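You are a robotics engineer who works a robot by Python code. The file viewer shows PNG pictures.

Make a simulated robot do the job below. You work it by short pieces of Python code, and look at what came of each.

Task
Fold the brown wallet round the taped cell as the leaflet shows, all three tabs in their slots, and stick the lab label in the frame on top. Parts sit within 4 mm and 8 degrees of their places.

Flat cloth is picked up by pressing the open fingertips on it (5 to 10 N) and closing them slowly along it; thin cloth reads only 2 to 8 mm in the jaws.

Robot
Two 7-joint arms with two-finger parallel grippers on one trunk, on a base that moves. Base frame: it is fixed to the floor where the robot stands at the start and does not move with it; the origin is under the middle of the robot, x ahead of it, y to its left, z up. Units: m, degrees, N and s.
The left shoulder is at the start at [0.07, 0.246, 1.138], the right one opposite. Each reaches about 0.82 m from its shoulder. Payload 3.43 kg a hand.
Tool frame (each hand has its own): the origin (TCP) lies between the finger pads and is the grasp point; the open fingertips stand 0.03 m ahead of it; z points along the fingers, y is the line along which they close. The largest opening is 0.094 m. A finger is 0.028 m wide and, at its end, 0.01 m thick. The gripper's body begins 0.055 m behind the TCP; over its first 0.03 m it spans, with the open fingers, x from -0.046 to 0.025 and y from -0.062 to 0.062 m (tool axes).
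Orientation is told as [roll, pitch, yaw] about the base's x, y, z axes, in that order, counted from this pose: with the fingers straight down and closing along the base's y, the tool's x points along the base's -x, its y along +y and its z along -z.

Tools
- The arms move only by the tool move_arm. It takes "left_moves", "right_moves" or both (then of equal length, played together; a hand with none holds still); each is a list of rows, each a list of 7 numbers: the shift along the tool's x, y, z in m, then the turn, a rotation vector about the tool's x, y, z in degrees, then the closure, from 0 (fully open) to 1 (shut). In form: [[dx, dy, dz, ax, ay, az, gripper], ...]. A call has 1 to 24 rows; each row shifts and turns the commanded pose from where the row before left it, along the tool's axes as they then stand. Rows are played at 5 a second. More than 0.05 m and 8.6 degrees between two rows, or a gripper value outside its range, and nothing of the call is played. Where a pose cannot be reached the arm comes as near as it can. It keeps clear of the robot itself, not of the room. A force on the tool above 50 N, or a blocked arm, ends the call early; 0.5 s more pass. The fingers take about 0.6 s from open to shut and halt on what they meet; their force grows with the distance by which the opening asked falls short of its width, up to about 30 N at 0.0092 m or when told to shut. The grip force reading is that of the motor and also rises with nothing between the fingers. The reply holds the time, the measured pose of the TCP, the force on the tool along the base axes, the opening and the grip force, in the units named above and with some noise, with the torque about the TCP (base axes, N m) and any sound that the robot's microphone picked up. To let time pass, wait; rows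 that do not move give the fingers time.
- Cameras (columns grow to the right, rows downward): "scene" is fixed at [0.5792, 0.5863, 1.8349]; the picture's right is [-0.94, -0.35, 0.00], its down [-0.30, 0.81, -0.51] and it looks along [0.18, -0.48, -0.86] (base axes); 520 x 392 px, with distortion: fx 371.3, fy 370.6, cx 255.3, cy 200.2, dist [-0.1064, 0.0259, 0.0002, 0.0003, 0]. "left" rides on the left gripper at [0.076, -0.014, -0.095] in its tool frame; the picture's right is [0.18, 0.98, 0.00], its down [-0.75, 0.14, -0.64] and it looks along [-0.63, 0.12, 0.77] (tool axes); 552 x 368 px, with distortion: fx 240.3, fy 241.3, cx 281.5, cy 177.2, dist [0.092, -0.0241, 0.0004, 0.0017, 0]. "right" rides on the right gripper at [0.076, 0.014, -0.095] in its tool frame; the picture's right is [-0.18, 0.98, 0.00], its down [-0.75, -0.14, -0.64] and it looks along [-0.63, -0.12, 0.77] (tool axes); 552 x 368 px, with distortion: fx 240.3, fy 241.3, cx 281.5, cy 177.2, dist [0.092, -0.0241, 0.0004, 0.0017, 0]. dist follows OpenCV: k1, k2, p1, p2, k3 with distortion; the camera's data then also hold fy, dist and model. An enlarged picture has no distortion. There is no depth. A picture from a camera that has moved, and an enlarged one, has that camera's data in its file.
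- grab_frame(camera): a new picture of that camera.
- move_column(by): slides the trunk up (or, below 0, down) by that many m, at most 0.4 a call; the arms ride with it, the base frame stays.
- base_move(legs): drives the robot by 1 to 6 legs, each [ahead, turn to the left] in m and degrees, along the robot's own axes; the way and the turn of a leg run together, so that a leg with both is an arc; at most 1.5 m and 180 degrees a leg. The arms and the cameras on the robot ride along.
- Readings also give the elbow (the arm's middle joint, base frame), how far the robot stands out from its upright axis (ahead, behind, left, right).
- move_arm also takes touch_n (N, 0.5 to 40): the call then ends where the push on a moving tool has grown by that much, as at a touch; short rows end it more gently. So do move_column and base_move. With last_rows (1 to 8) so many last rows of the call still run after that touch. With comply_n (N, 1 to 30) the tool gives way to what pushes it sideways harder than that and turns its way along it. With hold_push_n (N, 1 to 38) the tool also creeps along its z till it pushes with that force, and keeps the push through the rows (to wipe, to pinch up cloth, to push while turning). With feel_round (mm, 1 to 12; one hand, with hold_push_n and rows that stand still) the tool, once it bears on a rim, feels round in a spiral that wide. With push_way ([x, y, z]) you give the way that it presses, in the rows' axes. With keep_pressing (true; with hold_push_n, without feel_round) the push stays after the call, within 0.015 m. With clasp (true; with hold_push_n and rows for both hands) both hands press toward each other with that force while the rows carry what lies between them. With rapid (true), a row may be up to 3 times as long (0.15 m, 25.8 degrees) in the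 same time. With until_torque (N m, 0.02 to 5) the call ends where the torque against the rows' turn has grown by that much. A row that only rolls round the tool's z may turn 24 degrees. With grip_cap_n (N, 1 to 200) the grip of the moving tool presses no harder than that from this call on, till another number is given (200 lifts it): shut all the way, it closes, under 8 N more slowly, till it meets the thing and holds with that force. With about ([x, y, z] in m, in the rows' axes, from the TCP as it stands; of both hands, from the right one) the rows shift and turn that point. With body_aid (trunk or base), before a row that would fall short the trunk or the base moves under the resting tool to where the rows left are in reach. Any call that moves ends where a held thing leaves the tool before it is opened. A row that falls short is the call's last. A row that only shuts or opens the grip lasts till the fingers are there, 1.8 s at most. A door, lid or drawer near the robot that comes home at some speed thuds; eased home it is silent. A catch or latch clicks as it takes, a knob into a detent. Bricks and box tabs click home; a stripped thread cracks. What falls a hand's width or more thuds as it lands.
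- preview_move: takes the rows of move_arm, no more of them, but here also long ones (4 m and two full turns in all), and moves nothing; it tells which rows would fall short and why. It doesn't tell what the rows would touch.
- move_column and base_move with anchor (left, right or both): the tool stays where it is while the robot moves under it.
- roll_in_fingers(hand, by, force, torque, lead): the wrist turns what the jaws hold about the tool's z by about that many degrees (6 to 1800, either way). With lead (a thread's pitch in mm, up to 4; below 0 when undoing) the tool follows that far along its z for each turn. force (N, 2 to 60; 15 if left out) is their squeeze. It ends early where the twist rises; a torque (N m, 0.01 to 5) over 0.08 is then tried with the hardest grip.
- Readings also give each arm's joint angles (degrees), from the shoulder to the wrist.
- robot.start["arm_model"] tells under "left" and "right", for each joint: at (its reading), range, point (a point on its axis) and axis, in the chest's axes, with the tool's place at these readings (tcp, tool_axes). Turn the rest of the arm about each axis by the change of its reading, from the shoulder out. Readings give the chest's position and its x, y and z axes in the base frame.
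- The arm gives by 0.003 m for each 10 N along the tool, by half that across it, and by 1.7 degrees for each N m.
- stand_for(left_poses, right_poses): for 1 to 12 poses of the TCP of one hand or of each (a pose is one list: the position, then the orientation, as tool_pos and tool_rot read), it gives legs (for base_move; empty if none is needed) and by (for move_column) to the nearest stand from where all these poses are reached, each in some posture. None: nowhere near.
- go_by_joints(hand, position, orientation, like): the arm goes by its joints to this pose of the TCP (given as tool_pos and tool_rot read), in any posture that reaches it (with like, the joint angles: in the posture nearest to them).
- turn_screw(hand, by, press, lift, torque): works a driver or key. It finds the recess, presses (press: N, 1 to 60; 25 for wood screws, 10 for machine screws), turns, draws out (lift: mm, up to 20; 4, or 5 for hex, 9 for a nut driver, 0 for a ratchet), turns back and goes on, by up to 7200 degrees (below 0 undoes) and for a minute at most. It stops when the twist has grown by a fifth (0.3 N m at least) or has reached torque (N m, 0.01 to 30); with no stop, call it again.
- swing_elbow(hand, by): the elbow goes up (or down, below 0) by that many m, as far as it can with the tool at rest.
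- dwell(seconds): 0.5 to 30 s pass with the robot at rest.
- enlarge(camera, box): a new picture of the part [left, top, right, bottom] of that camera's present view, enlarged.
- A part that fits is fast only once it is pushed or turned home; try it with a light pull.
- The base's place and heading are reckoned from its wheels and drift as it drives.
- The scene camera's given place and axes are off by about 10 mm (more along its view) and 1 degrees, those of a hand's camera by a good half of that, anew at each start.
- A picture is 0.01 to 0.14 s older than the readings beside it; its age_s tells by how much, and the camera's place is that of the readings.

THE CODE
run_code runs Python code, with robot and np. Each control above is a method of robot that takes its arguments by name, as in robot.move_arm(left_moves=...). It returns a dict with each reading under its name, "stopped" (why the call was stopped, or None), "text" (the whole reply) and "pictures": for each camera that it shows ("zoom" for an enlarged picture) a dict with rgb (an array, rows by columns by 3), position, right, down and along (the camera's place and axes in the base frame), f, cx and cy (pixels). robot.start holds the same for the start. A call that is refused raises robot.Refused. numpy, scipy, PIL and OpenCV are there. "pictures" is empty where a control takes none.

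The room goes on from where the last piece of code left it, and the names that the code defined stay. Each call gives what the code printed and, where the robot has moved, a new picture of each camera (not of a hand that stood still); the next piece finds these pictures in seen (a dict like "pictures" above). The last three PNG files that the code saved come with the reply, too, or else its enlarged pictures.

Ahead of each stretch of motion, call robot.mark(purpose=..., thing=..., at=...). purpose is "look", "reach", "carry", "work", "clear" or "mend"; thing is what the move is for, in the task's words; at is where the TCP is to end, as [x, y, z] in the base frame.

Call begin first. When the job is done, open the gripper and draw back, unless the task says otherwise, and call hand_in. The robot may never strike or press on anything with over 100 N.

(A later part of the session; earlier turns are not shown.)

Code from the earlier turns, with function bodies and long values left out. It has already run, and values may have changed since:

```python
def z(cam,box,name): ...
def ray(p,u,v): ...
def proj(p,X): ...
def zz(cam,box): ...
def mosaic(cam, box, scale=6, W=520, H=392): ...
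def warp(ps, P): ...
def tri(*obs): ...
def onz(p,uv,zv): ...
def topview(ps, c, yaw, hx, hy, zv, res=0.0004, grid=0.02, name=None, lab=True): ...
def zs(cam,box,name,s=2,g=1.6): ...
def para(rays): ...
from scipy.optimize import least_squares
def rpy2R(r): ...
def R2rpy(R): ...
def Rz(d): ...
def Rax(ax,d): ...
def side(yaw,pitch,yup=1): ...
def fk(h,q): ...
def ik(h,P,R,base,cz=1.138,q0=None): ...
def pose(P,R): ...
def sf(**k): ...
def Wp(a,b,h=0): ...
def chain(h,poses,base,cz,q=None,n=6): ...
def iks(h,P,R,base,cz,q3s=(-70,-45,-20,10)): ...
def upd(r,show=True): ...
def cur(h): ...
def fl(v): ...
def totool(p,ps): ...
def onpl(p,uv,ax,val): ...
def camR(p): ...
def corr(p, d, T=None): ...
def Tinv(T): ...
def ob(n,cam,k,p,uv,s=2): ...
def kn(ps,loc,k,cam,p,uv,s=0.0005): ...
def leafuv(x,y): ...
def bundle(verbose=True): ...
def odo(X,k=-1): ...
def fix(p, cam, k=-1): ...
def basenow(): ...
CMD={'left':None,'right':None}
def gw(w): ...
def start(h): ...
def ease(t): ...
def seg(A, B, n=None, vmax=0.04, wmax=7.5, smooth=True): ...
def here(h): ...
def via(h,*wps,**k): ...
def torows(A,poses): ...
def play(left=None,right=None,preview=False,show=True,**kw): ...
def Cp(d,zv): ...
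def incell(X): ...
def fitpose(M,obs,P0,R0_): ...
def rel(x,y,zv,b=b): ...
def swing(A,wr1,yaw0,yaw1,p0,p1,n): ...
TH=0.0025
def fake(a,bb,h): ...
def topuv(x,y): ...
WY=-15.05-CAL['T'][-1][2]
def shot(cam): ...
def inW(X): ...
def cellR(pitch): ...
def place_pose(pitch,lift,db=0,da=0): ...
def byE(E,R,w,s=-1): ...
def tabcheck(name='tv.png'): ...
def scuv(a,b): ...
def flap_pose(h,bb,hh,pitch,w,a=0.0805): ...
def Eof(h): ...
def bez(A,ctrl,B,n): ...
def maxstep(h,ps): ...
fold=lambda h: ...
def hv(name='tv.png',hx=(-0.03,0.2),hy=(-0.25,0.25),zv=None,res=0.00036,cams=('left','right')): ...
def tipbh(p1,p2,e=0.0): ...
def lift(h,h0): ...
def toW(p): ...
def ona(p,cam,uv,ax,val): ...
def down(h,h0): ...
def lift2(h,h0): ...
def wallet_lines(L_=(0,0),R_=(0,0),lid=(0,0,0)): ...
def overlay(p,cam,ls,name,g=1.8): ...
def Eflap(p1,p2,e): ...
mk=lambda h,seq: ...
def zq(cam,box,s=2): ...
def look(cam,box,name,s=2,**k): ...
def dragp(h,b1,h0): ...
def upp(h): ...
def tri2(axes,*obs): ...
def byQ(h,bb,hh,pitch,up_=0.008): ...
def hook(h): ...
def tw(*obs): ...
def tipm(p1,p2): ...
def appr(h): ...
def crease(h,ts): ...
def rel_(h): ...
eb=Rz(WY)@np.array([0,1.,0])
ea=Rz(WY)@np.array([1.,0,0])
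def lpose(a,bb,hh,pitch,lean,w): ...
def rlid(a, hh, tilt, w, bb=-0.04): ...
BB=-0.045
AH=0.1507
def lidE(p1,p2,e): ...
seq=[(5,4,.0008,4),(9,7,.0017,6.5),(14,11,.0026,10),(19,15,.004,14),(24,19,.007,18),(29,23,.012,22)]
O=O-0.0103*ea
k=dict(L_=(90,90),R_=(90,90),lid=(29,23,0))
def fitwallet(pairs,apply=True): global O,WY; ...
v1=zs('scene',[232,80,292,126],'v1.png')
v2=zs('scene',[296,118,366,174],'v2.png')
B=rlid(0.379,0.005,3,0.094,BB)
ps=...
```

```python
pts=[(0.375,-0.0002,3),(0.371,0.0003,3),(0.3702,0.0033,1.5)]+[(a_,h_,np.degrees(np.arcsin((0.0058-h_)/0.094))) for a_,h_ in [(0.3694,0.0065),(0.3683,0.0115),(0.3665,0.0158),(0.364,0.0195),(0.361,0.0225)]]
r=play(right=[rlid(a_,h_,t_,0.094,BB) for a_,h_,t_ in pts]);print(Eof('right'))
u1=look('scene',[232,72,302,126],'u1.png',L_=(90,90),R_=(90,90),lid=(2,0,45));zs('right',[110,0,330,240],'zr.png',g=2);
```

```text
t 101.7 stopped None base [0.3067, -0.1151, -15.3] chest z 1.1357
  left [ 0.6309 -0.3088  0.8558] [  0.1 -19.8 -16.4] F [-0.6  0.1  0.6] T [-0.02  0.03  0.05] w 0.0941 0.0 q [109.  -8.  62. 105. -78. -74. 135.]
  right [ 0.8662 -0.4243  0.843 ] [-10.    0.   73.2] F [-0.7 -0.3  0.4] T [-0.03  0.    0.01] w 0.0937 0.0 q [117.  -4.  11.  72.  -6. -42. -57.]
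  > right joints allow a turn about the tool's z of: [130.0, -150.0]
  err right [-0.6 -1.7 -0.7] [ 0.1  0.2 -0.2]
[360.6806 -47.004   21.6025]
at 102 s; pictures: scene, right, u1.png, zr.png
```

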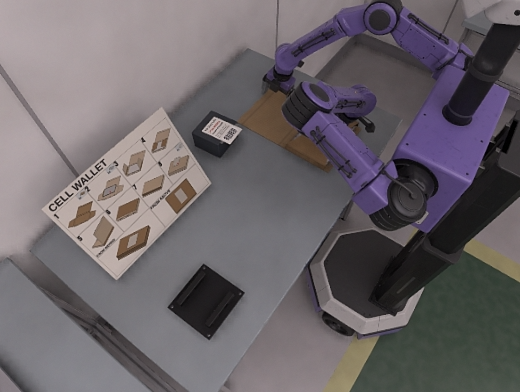

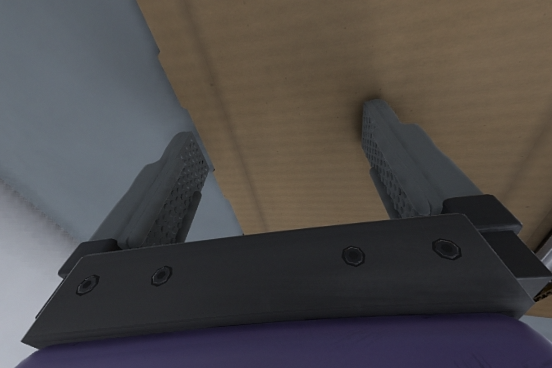

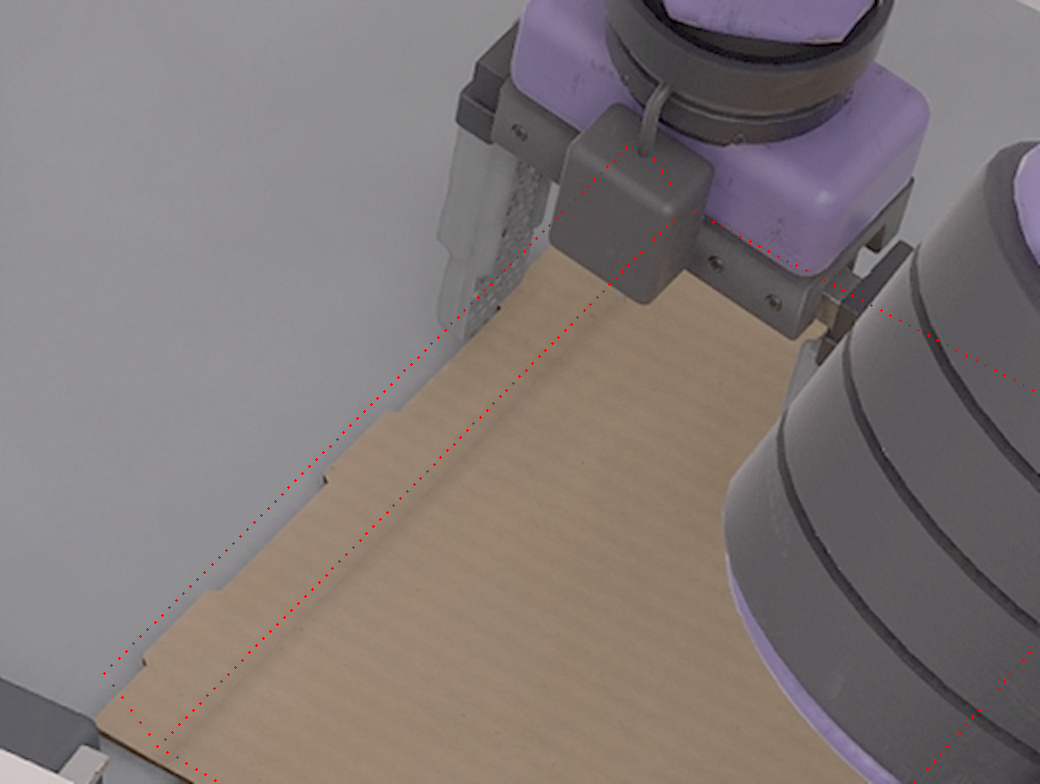

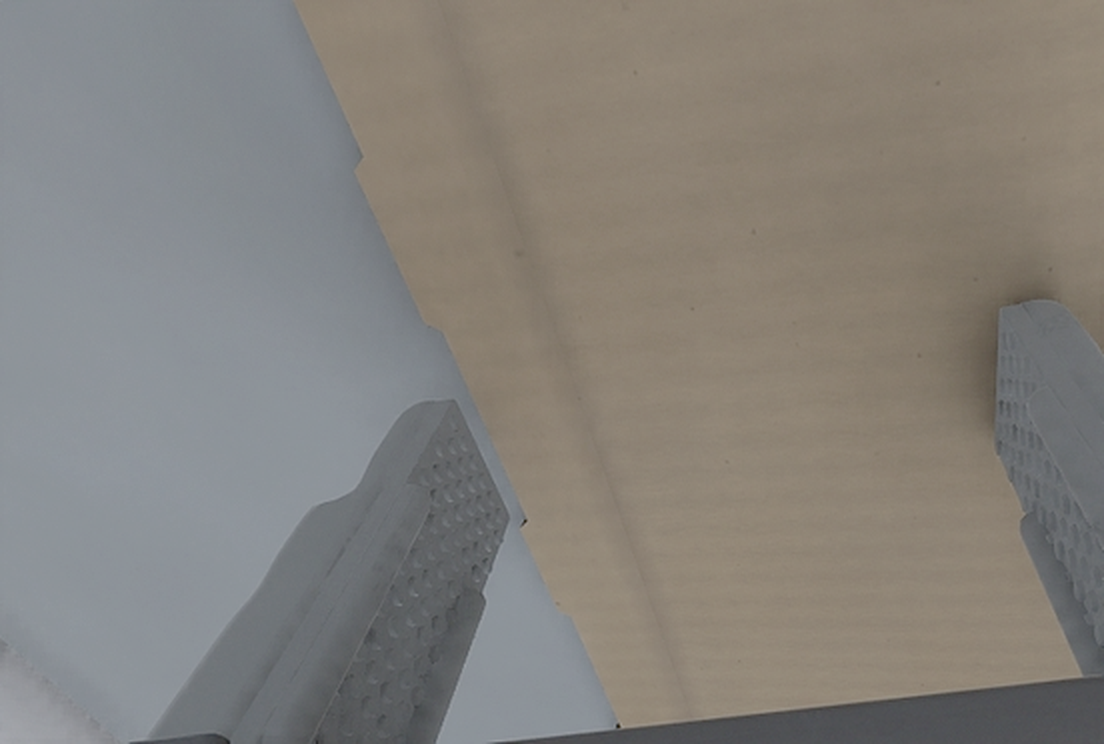

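```python
v1=zs('scene',[232,80,292,126],'v1.png');v2=zs('scene',[296,118,366,174],'v2.png');v3=zs('scene',[234,106,274,136],'v3.png')
```

```text
at 102 s; pictures: v1.png, v2.png, v3.png
```

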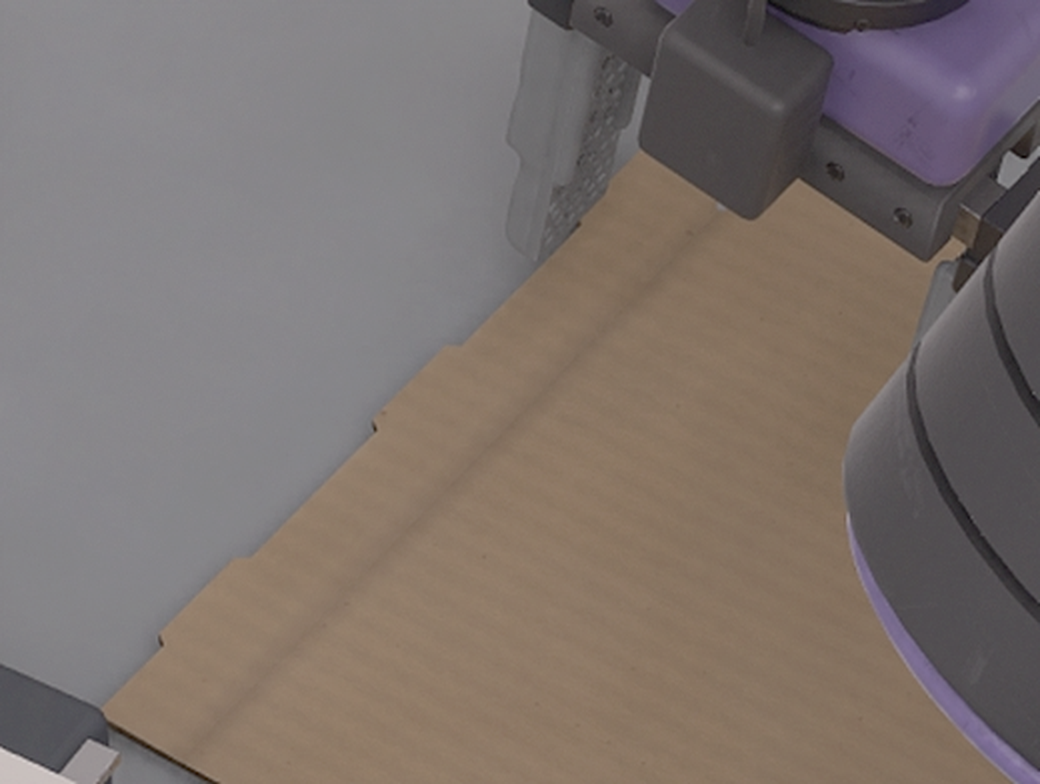

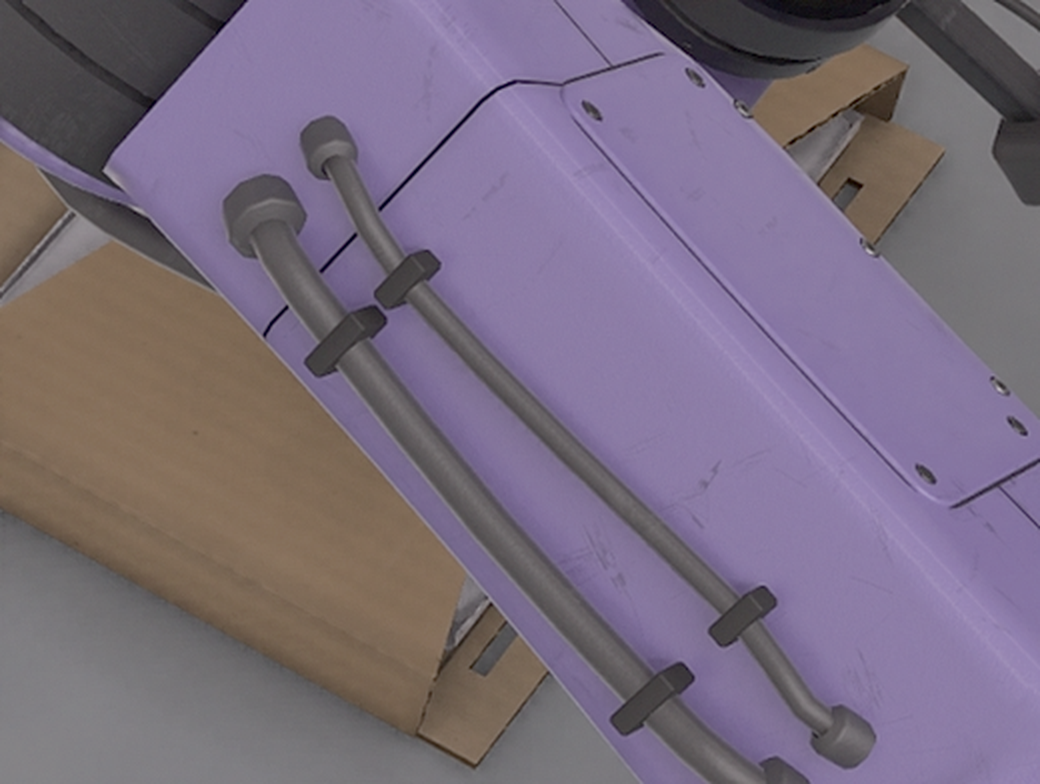

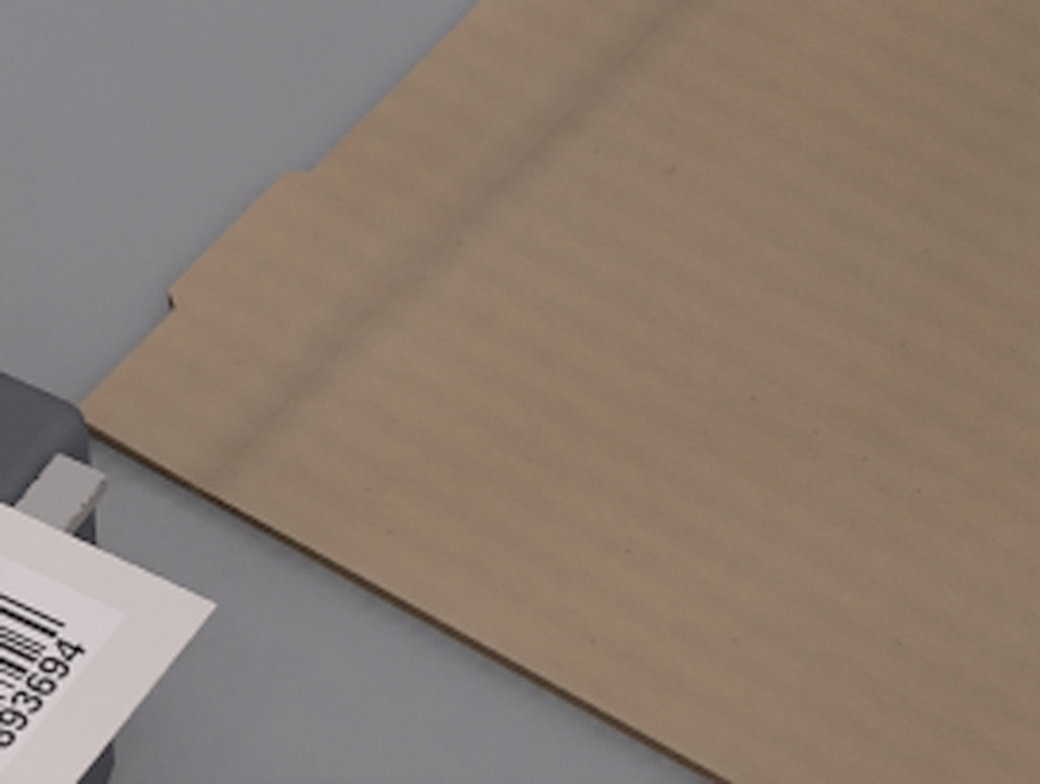

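```python
fitwallet([((0.3723,0.12),ona(v1,'scene',(99,713),2,TH)),((-0.0148,-0.12),ona(v2,'scene',(945,149),2,TH)),((-0.0148,0.12),ona(v2,'scene',(476,763),2,TH))])
def rR(tau,roll,yaw): return Rz(yaw)@Rax(ea,roll)@side(WY+180,90-tau)
def byL(X,R,loc,w): return (X-R@np.array(loc),R,gw(w))
C1=(-0.014,-0.047,0.03);Q2=(0.014,-0.047,0.021)
def c1p(a,hh,tau,roll,yaw): return byL(Wp(a,-0.028,hh),rR(tau,roll,yaw),C1,0.094)
B=c1p(0.378,0.005,3,0,4)
pre=bez(here('right'),[c1p(0.382,0.022,-2,0,2)[0]],B,5)+[c1p(0.3775,0.002,3,0,4)]+[c1p(0.377,-0.0002,3,0,4)]*3
def scoop(d0=0.0):
    ps=[c1p(x[0]+d0,*x[1:]) for x in [(0.374,-0.0002,3,0,4),(0.3705,0.0003,3,0,4),(0.3685,0.005,4,5,4),(0.3663,0.010,5,11,4),(0.364,0.015,6,17,0.5),(0.3622,0.020,7,18,-3.5)]]
    q=inW(ps[-1][0]+ps[-1][1]@Q2);ac=q[0]-np.sqrt(0.187**2-q[2]**2);print(q,ac)
    for th,tau,d in [(9,9,.0022),(13,11.5,.0044),(17,14,.0066),(21,17,.0088),(25,20,.011),(29,22,.014)]:
        ps.append(byL(Wp(ac+(0.187-d)*np.cos(np.radians(th)),q[1],(0.187-d)*np.sin(np.radians(th))),rR(tau,18,-1.5-tau*0.31),Q2,0.094))
    return ps
sc=scoop();print(maxstep('right',pre+sc))
play(right=pre+sc,preview=True);
```

```text
shift [-1.5465  0.6544] yaw -0.20018864965839045 res [ 0.3  0.2 -0.3 -0.2 -0.  -0. ]
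[ 0.3615 -0.0574  0.0198] 0.17557091228316643
(np.float64(0.014), np.float64(6.9))
21 rows: every row is in reach
at 102 s; pictures: scene
```

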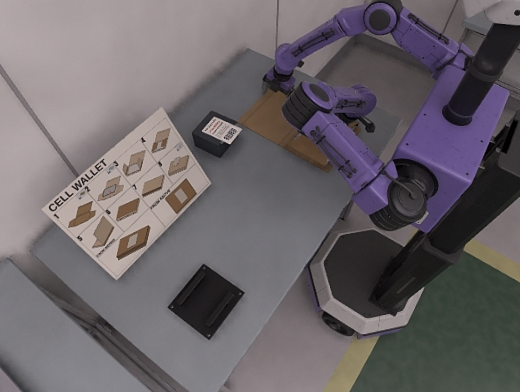

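```python
r=play(right=pre);print(Eof('right'))
if r['right_contact_force'][2]>1.2:
    r=play(right=sc);print(Eof('right'))
O_keep=O.copy()
u1=look('scene',[226,52,326,142],'u1.png',L_=(90,90),R_=(90,90),lid=(5,22,0));zs('right',[110,0,330,240],'zr.png',g=2);
```

```text
t 103.5 stopped None base [0.3067, -0.1151, -15.3] chest z 1.1358
  left [ 0.6309 -0.3087  0.8559] [  0.2 -19.9 -16.3] F [ 0.4  0.2 -0.1] T [-0.02  0.    0.  ] w 0.0941 0.1 q [109.  -8.  62. 105. -78. -74. 135.]
  right [ 0.8874 -0.4306  0.8327] [ 2.7  0.1 77.1] F [ 1.5 -0.5  3. ] T [-0.05 -0.22 -0.02] w 0.0938 0.2 q [101.  -3.  16.  43.   4. -74. -57.]
  > right joints allow a turn about the tool's z of: [240.0, -130.0]
  err right [ 0.1 -1.2  0.5] [-0.2 -0.3 -0.1]
[378.4926 -43.2593   0.5353]
t 106.4 stopped None base [0.3067, -0.1151, -15.3] chest z 1.1357
  left [ 0.631  -0.3089  0.8558] [  0.1 -19.8 -16.4] F [ 0.7 -0.1 -0.1] T [ 0.   -0.02  0.  ] w 0.0941 0.1 q [109.  -8.  62. 105. -78. -74. 135.]
  right [ 0.8478 -0.4241  0.9227] [ 21.8 -18.   64.9] F [ 0.9 -1.1  0.2] T [-0.02 -0.09  0.01] w 0.0938 0.5 q [107.   9.  28.  46.  23. -99. -46.]
  > right joints allow a turn about the tool's z of: [230.0, -140.0]
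  err right [ 1.1 -1.5 -0.9] [-0.2 -0.3 -0.1]
[327.4556 -42.3596  79.6553]
at 106 s; pictures: scene, right, u1.png, zr.png
```

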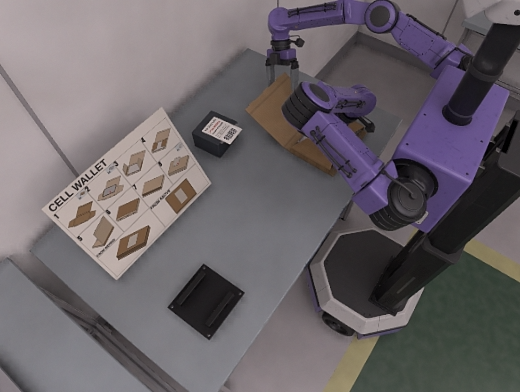

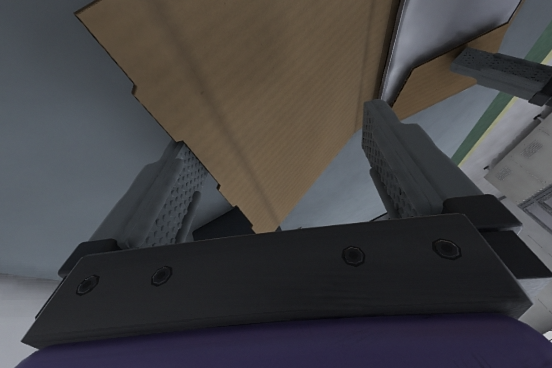

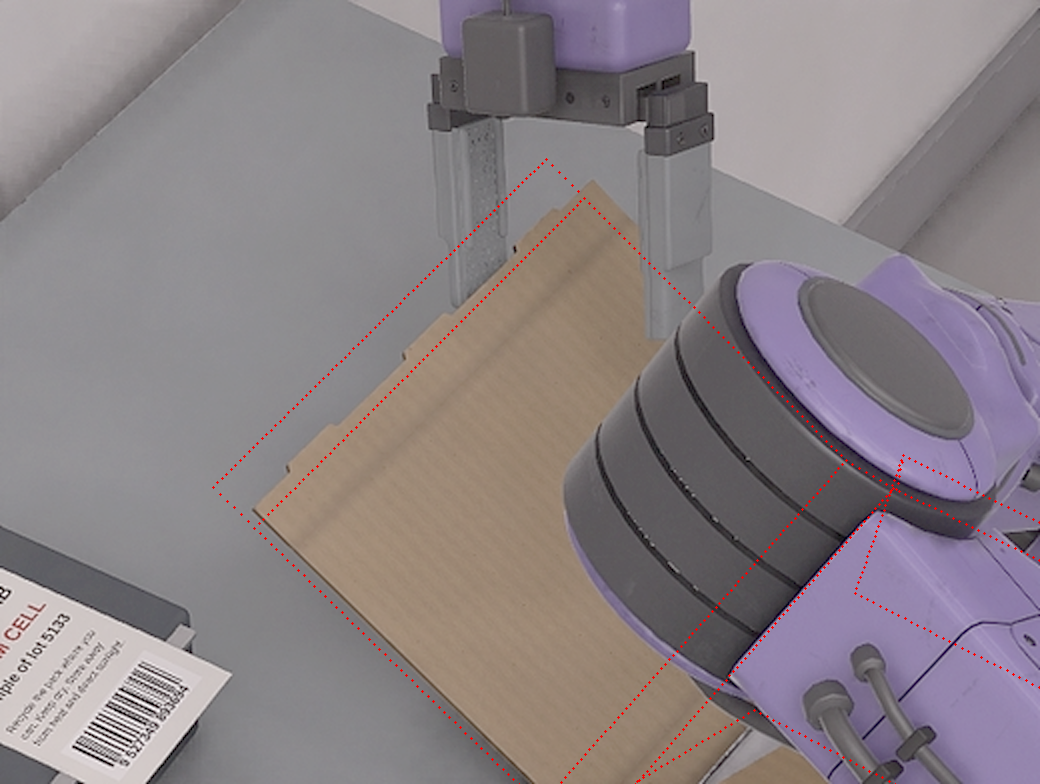

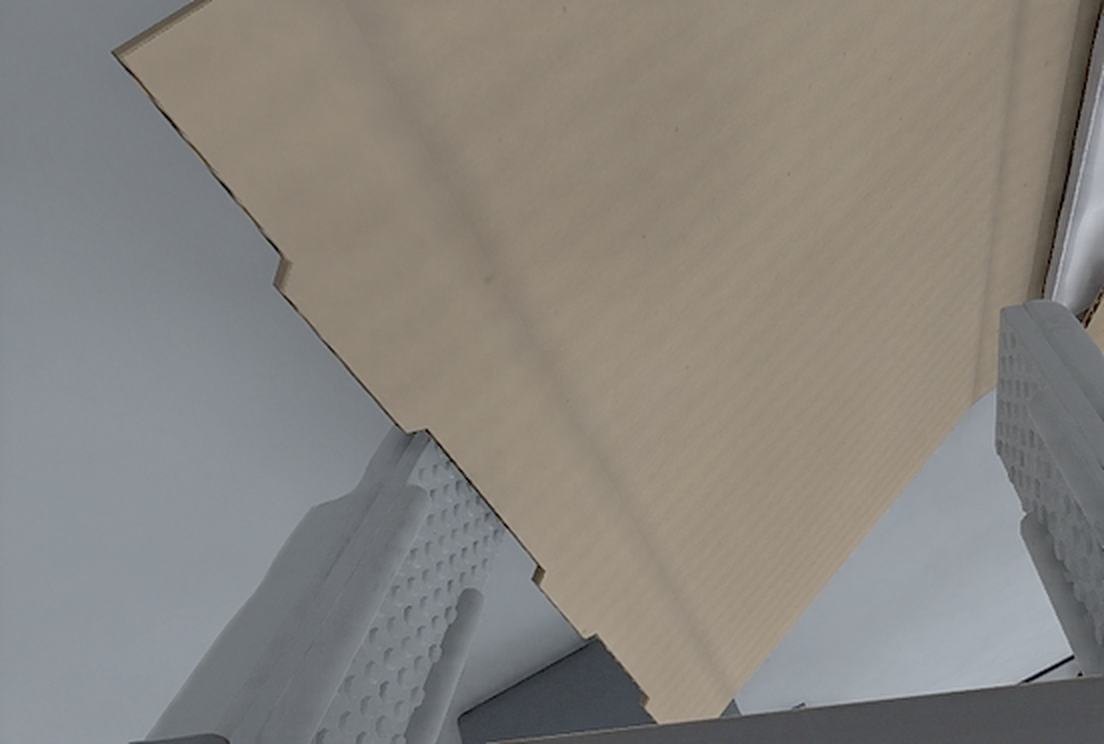

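```python
v2=zs('scene',[280,118,372,187],'v2.png',s=2.5);u2=zs('left',[0,0,552,368],'u2.png')
```

```text
at 106 s; pictures: v2.png, u2.png
```

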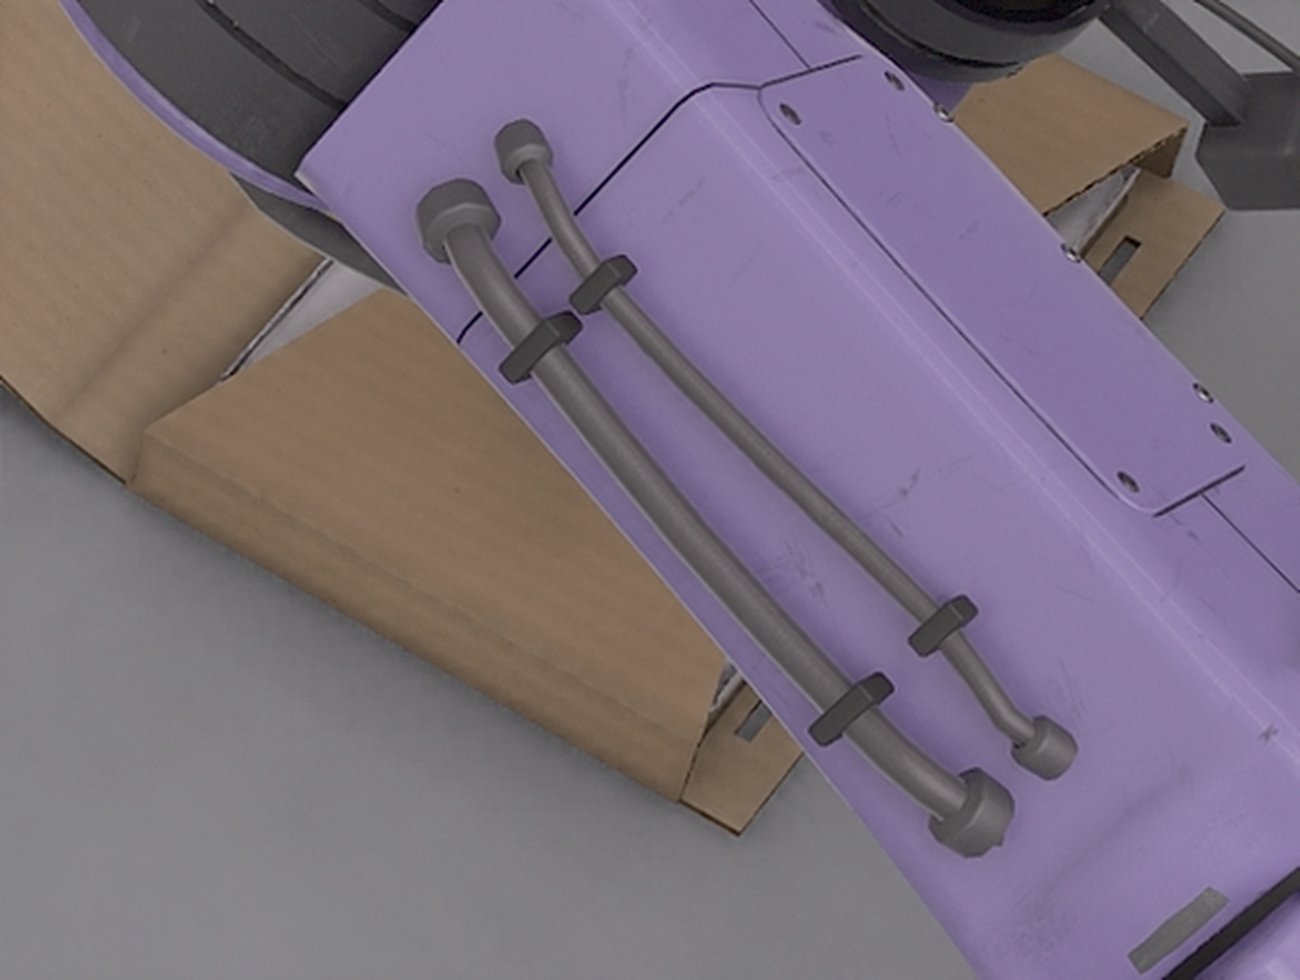

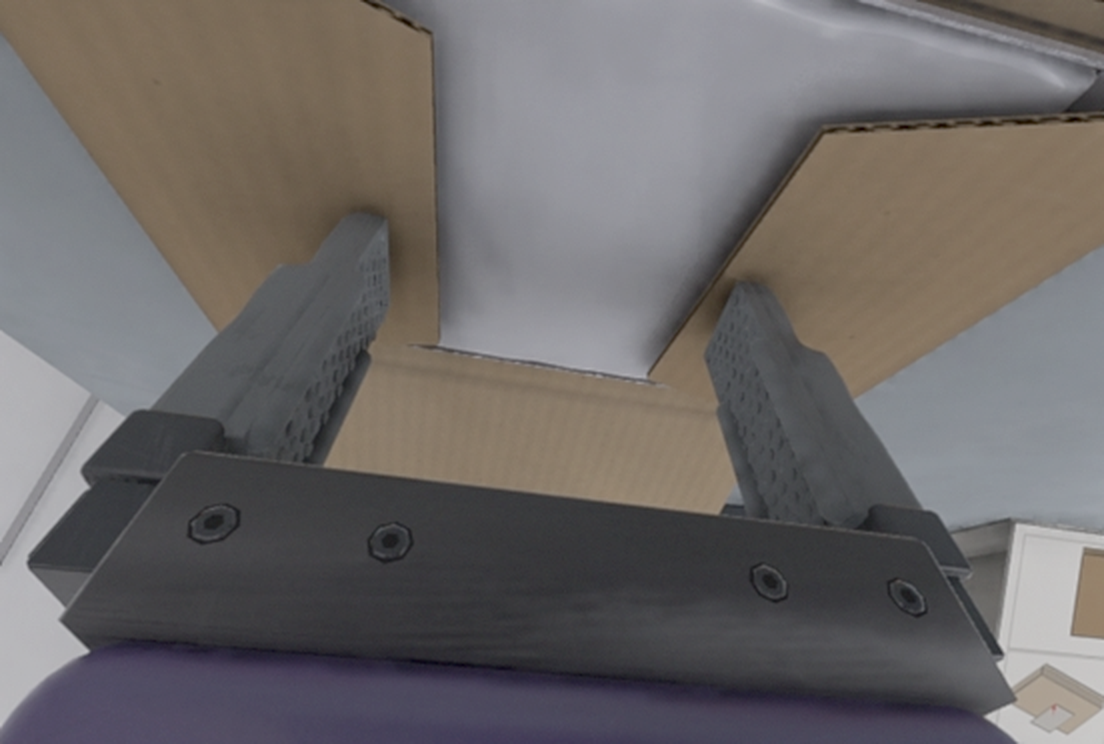

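```python
fitwallet([((0.161,0.12),ona(v2,'scene',(130,483),2,TH)),((-0.0148,-0.12),ona(v2,'scene',(1225,209),2,TH)),((-0.0148,0.12),ona(v2,'scene',(740,832),2,TH))])
C2=(0.014,-0.047,0.03)
def rR2(tau,roll): return Rax(eb,tau)@Rax(ea,roll)@side(WY+180,90)
ea=Rz(WY)@np.array([1.,0,0]);eb=Rz(WY)@np.array([0,1.,0])
def lidpt(p1,p2,e,out=0.0):
    t1,t2=np.radians(p1),np.radians(p1+p2)
    return np.array([0.161+0.025*np.cos(t1)+(0.1865-e)*np.cos(t2)+out*np.sin(t2),0.00125+0.025*np.sin(t1)+(0.1865-e)*np.sin(t2)-out*np.cos(t2)])
def lidpush(p1,p2,e,tau,bb=-0.056,roll=18,w=0.094):
    if p1+p2<90-tau: q=lidpt(p1,p2,0,0.00125)-e*np.array([np.sin(np.radians(tau)),np.cos(np.radians(tau))])
    else: q=lidpt(p1,p2,e,0.00125)
    return byL(Wp(q[0],bb,q[1]),rR2(tau,roll),(0.014,-w/2,0.03),w)
P,R=start('right');print(inW(P+R@C2),inW(lidpush(13,15,.011,22)[0]+rR2(22,18)@C2))
ps=[lidpush(*x) for x in [(16,18,.015,22),(21,21,.021,22),(27,24,.027,22),(33,27,.033,22),(39,31,.040,22),(45,35,.046,21),(52,39,.05,20)]]
print(maxstep('right',ps))
robot.mark(purpose='work',thing='lid of the brown wallet',at=fl(lidpush(90,90,.05,10)[0]))
r=play(right=ps)
k=dict(L_=(90,90),R_=(90,90),lid=(52,39,0))
u1=look('scene',[262,72,372,182],'u1.png',s=2.5,**k);u3=look('right',[0,0,552,368],'u3.png',**k)
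```

```text
shift [-22.5202   4.7318] yaw -0.8028881039634526 res [ 0.2  0.2 -0.2 -0.5 -0.   0.3]
[ 0.3472 -0.0542  0.0759] [ 0.3465 -0.056   0.0831]
(np.float64(0.033), np.float64(1.8))
t 108.5 stopped None base [0.3067, -0.1151, -15.3] chest z 1.1386
  left [ 0.6303 -0.3086  0.8562] [  0.1 -19.8 -16.4] F [-1.   0.2  0.7] T [-0.01  0.02  0.  ] w 0.0941 0.1 q [109.  -8.  61. 105. -79. -74. 135.]
  right [ 0.6834 -0.3712  1.0043] [ 21.1 -16.7  66.1] F [ 0.3 -0.5  0.1] T [-0.04 -0.03  0.  ] w 0.0937 0.2 q [147.  22.  22. 106.  12. -75. -47.]
  > right joints allow a turn about the tool's z of: [200.0, -220.0]
  err right [ 1.8  0.3 -0.1] [-0.1  0.2  0.1]
at 108 s; pictures: scene, right, u1.png, u3.png
```

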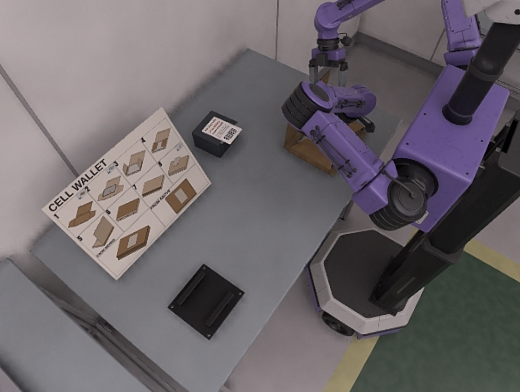

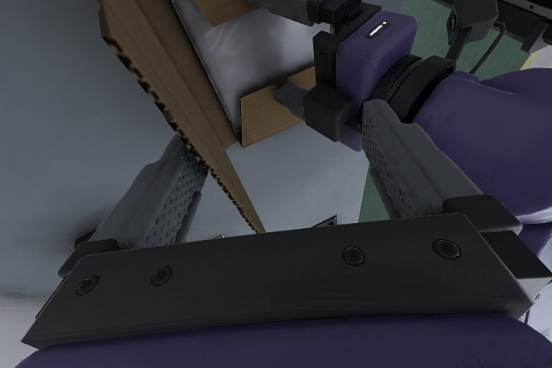

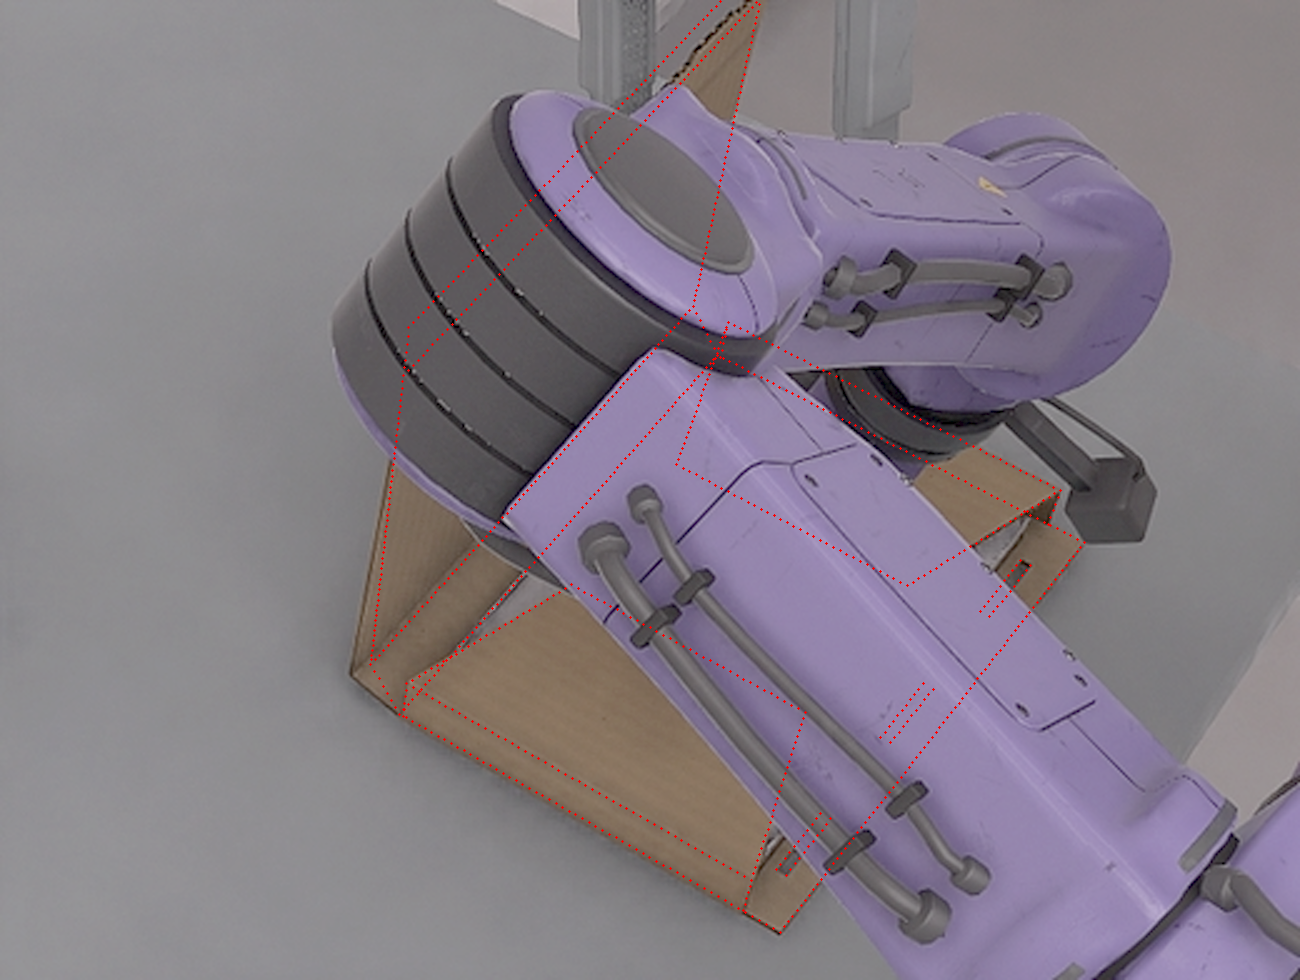

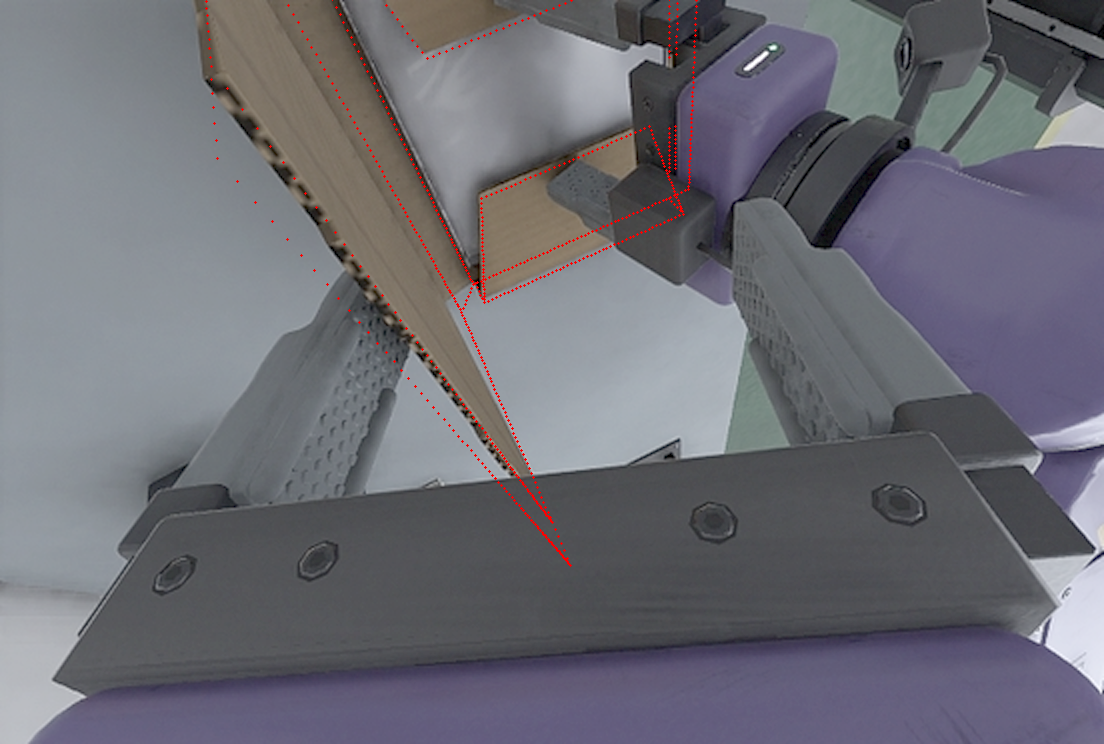

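```python
r=upd(robot.base_move(legs=[[-0.15,0]],anchor='both'));CMD['left']=CMD['right']=None
print(Eof('left'),Eof('right'))
k=dict(L_=(90,90),R_=(90,90),lid=(35,58,0))
u1=look('scene',[262,72,372,182],'u1.png',s=2.5,**k);u3=look('right',[0,0,552,368],'u3.png',s=2.5,**k);u2=look('left',[0,0,552,368],'u2.png',s=2.5,**k)
```

```text
t 112.1 stopped None base [0.1619, -0.0759, -15.4] chest z 1.1378
  left [ 0.6307 -0.309   0.8554] [  0.1 -19.8 -16.5] F [-0.8 -0.4 -0.4] T [-0.01 -0.01  0.  ] w 0.0941 0.0 q [ 99.  -5.  63.  77. -76. -73. 106.]
  right [ 0.6835 -0.3716  1.0038] [ 21.2 -16.7  66.1] F [-0.4 -0.3 -0.1] T [ 0.01 -0.02  0.06] w 0.0937 0.5 q [ 121.   11.   27.   58.   24. -101.  -42.]
[84.1178 39.4757 27.2622] [178.2126 -42.2716 160.7937]
at 112 s; pictures: scene, u1.png, u3.png, u2.png
```

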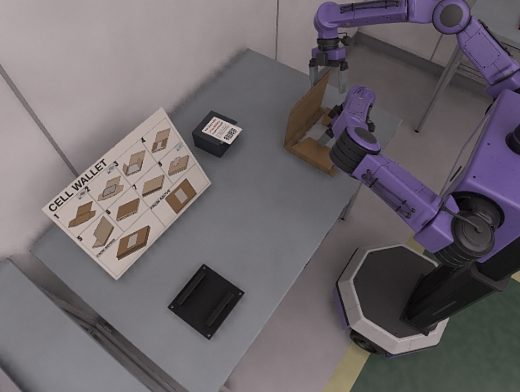

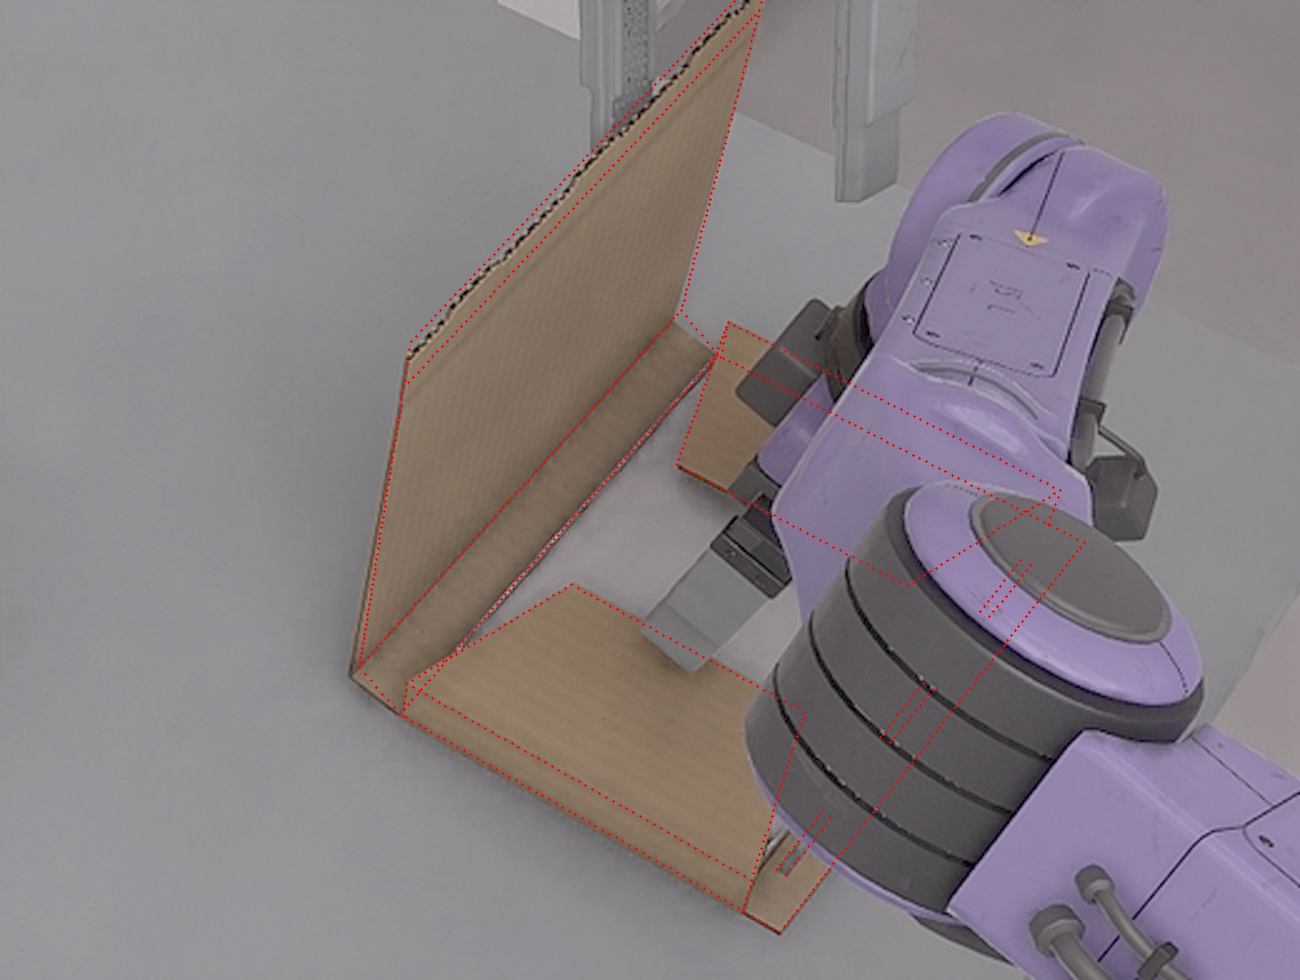

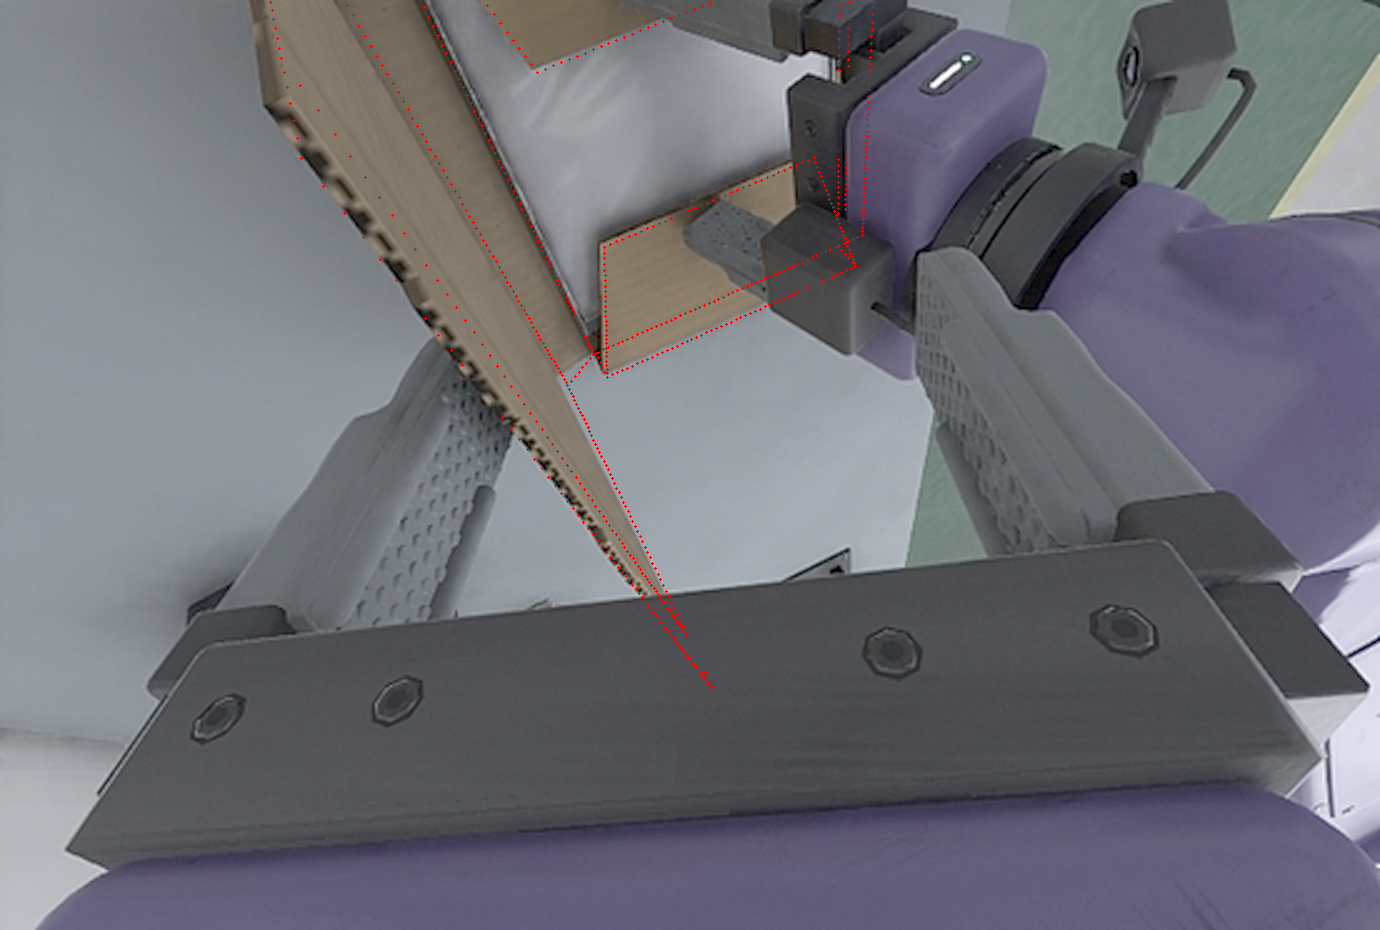

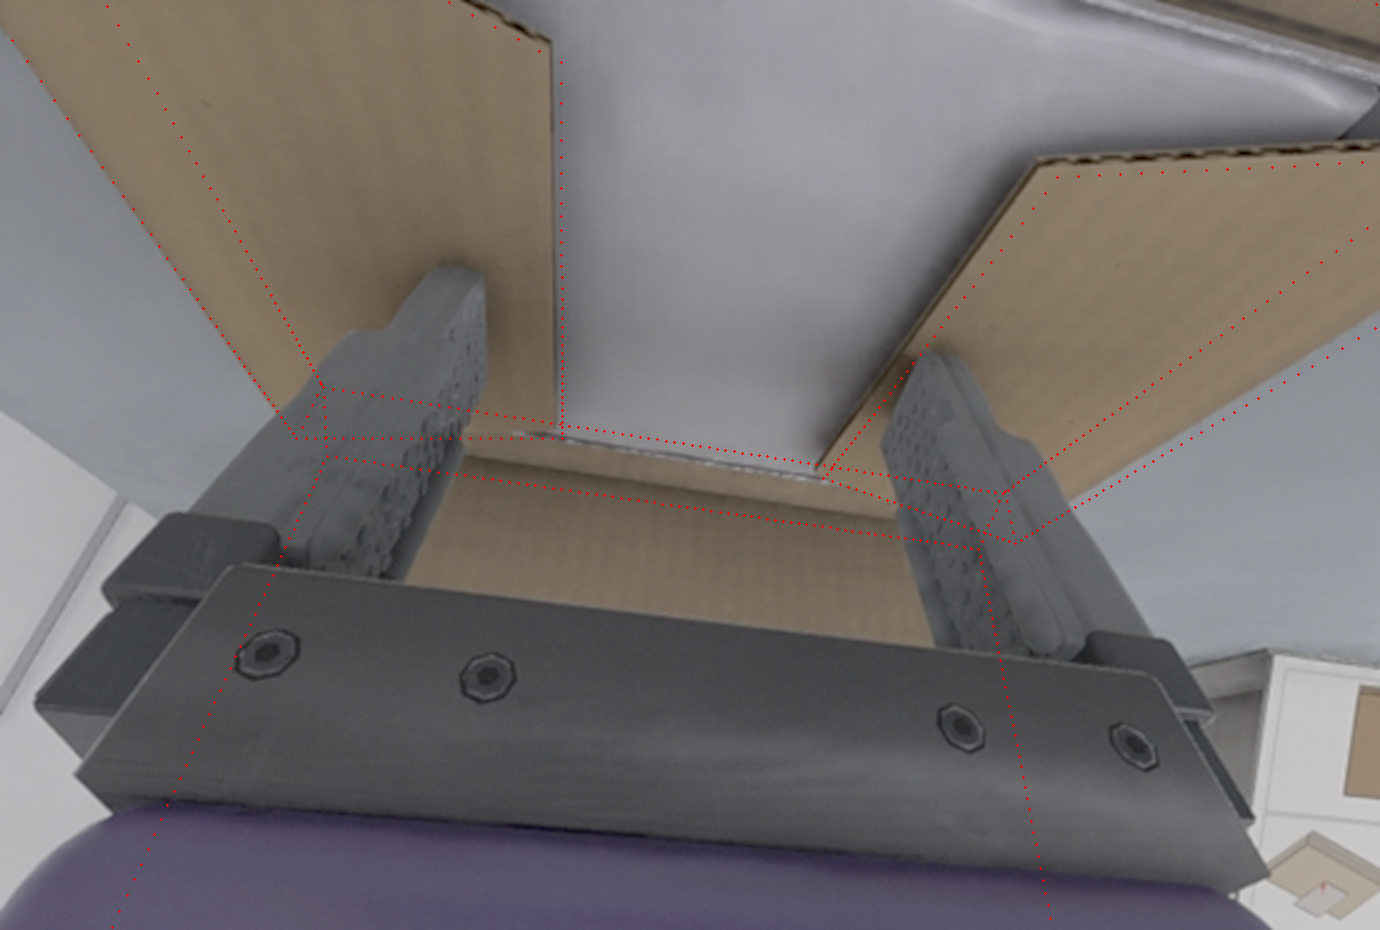

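```python
Rs=[(57,42,.049,23,-.066,20,.088),(63,45,.048,26,-.078,22,.08),(69,48,.046,29,-.09,24,.072),(74,51,.044,31,-.098,25,.066),(78,54,.043,32,-.10,25,.062),(80,57,.042,32,-.10,25,.06),(82,60,.041,32,-.10,25,.06),(84,63,.04,32,-.10,25,.06)]
Ls=[(.075,.043,.028,90,22,.094),(.064,.046,.029,90,25,.094),(.053,.047,.03,90,28,.094),(.045,.047,.031,90,31,.094),(.038,.048,.033,90,33,.094),(.015,.052,.035,90,33,.094),(-.015,.058,.037,90,32,.094),(-.04,.064,.04,90,30,.094)]
pr_=[lidpush(*x) for x in Rs];pl_=[lpose(*x) for x in Ls]
Rs2=[(86,68,.039,30,-.10,25,.05),(88,73,.038,27,-.10,24,.04),(89,78,.038,24,-.10,22,.03),(90,82,.038,22,-.10,21,.02),(90,85,.038,20,-.10,20,.014)]
Ls2=[(-.058,.06,.045,90,27,.08),(-.068,.05,.05,90,24,.06),(-.07,.04,.055,90,21,.04),(-.07,.03,.06,90,18,.02),(-.065,.02,.062,90,15,.0)]
pr2=[lidpush(*x) for x in Rs2];pl2=[lpose(*x) for x in Ls2]
ex=[lpose(-.03,.02,.035,90,15,0),lpose(-.03,.02,.01,90,15,0),lpose(-.016,.02,.006,90,15,0)]
print(maxstep('left',pl_+pl2),maxstep('right',pr_+pr2))
play(left=pl_+pl2+ex,right=pr_+pr2,preview=True);
```

```text
(np.float64(0.03), np.float64(3.0)) (np.float64(0.023), np.float64(3.6))
16 rows: every row is in reach
at 112 s; pictures: scene
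```

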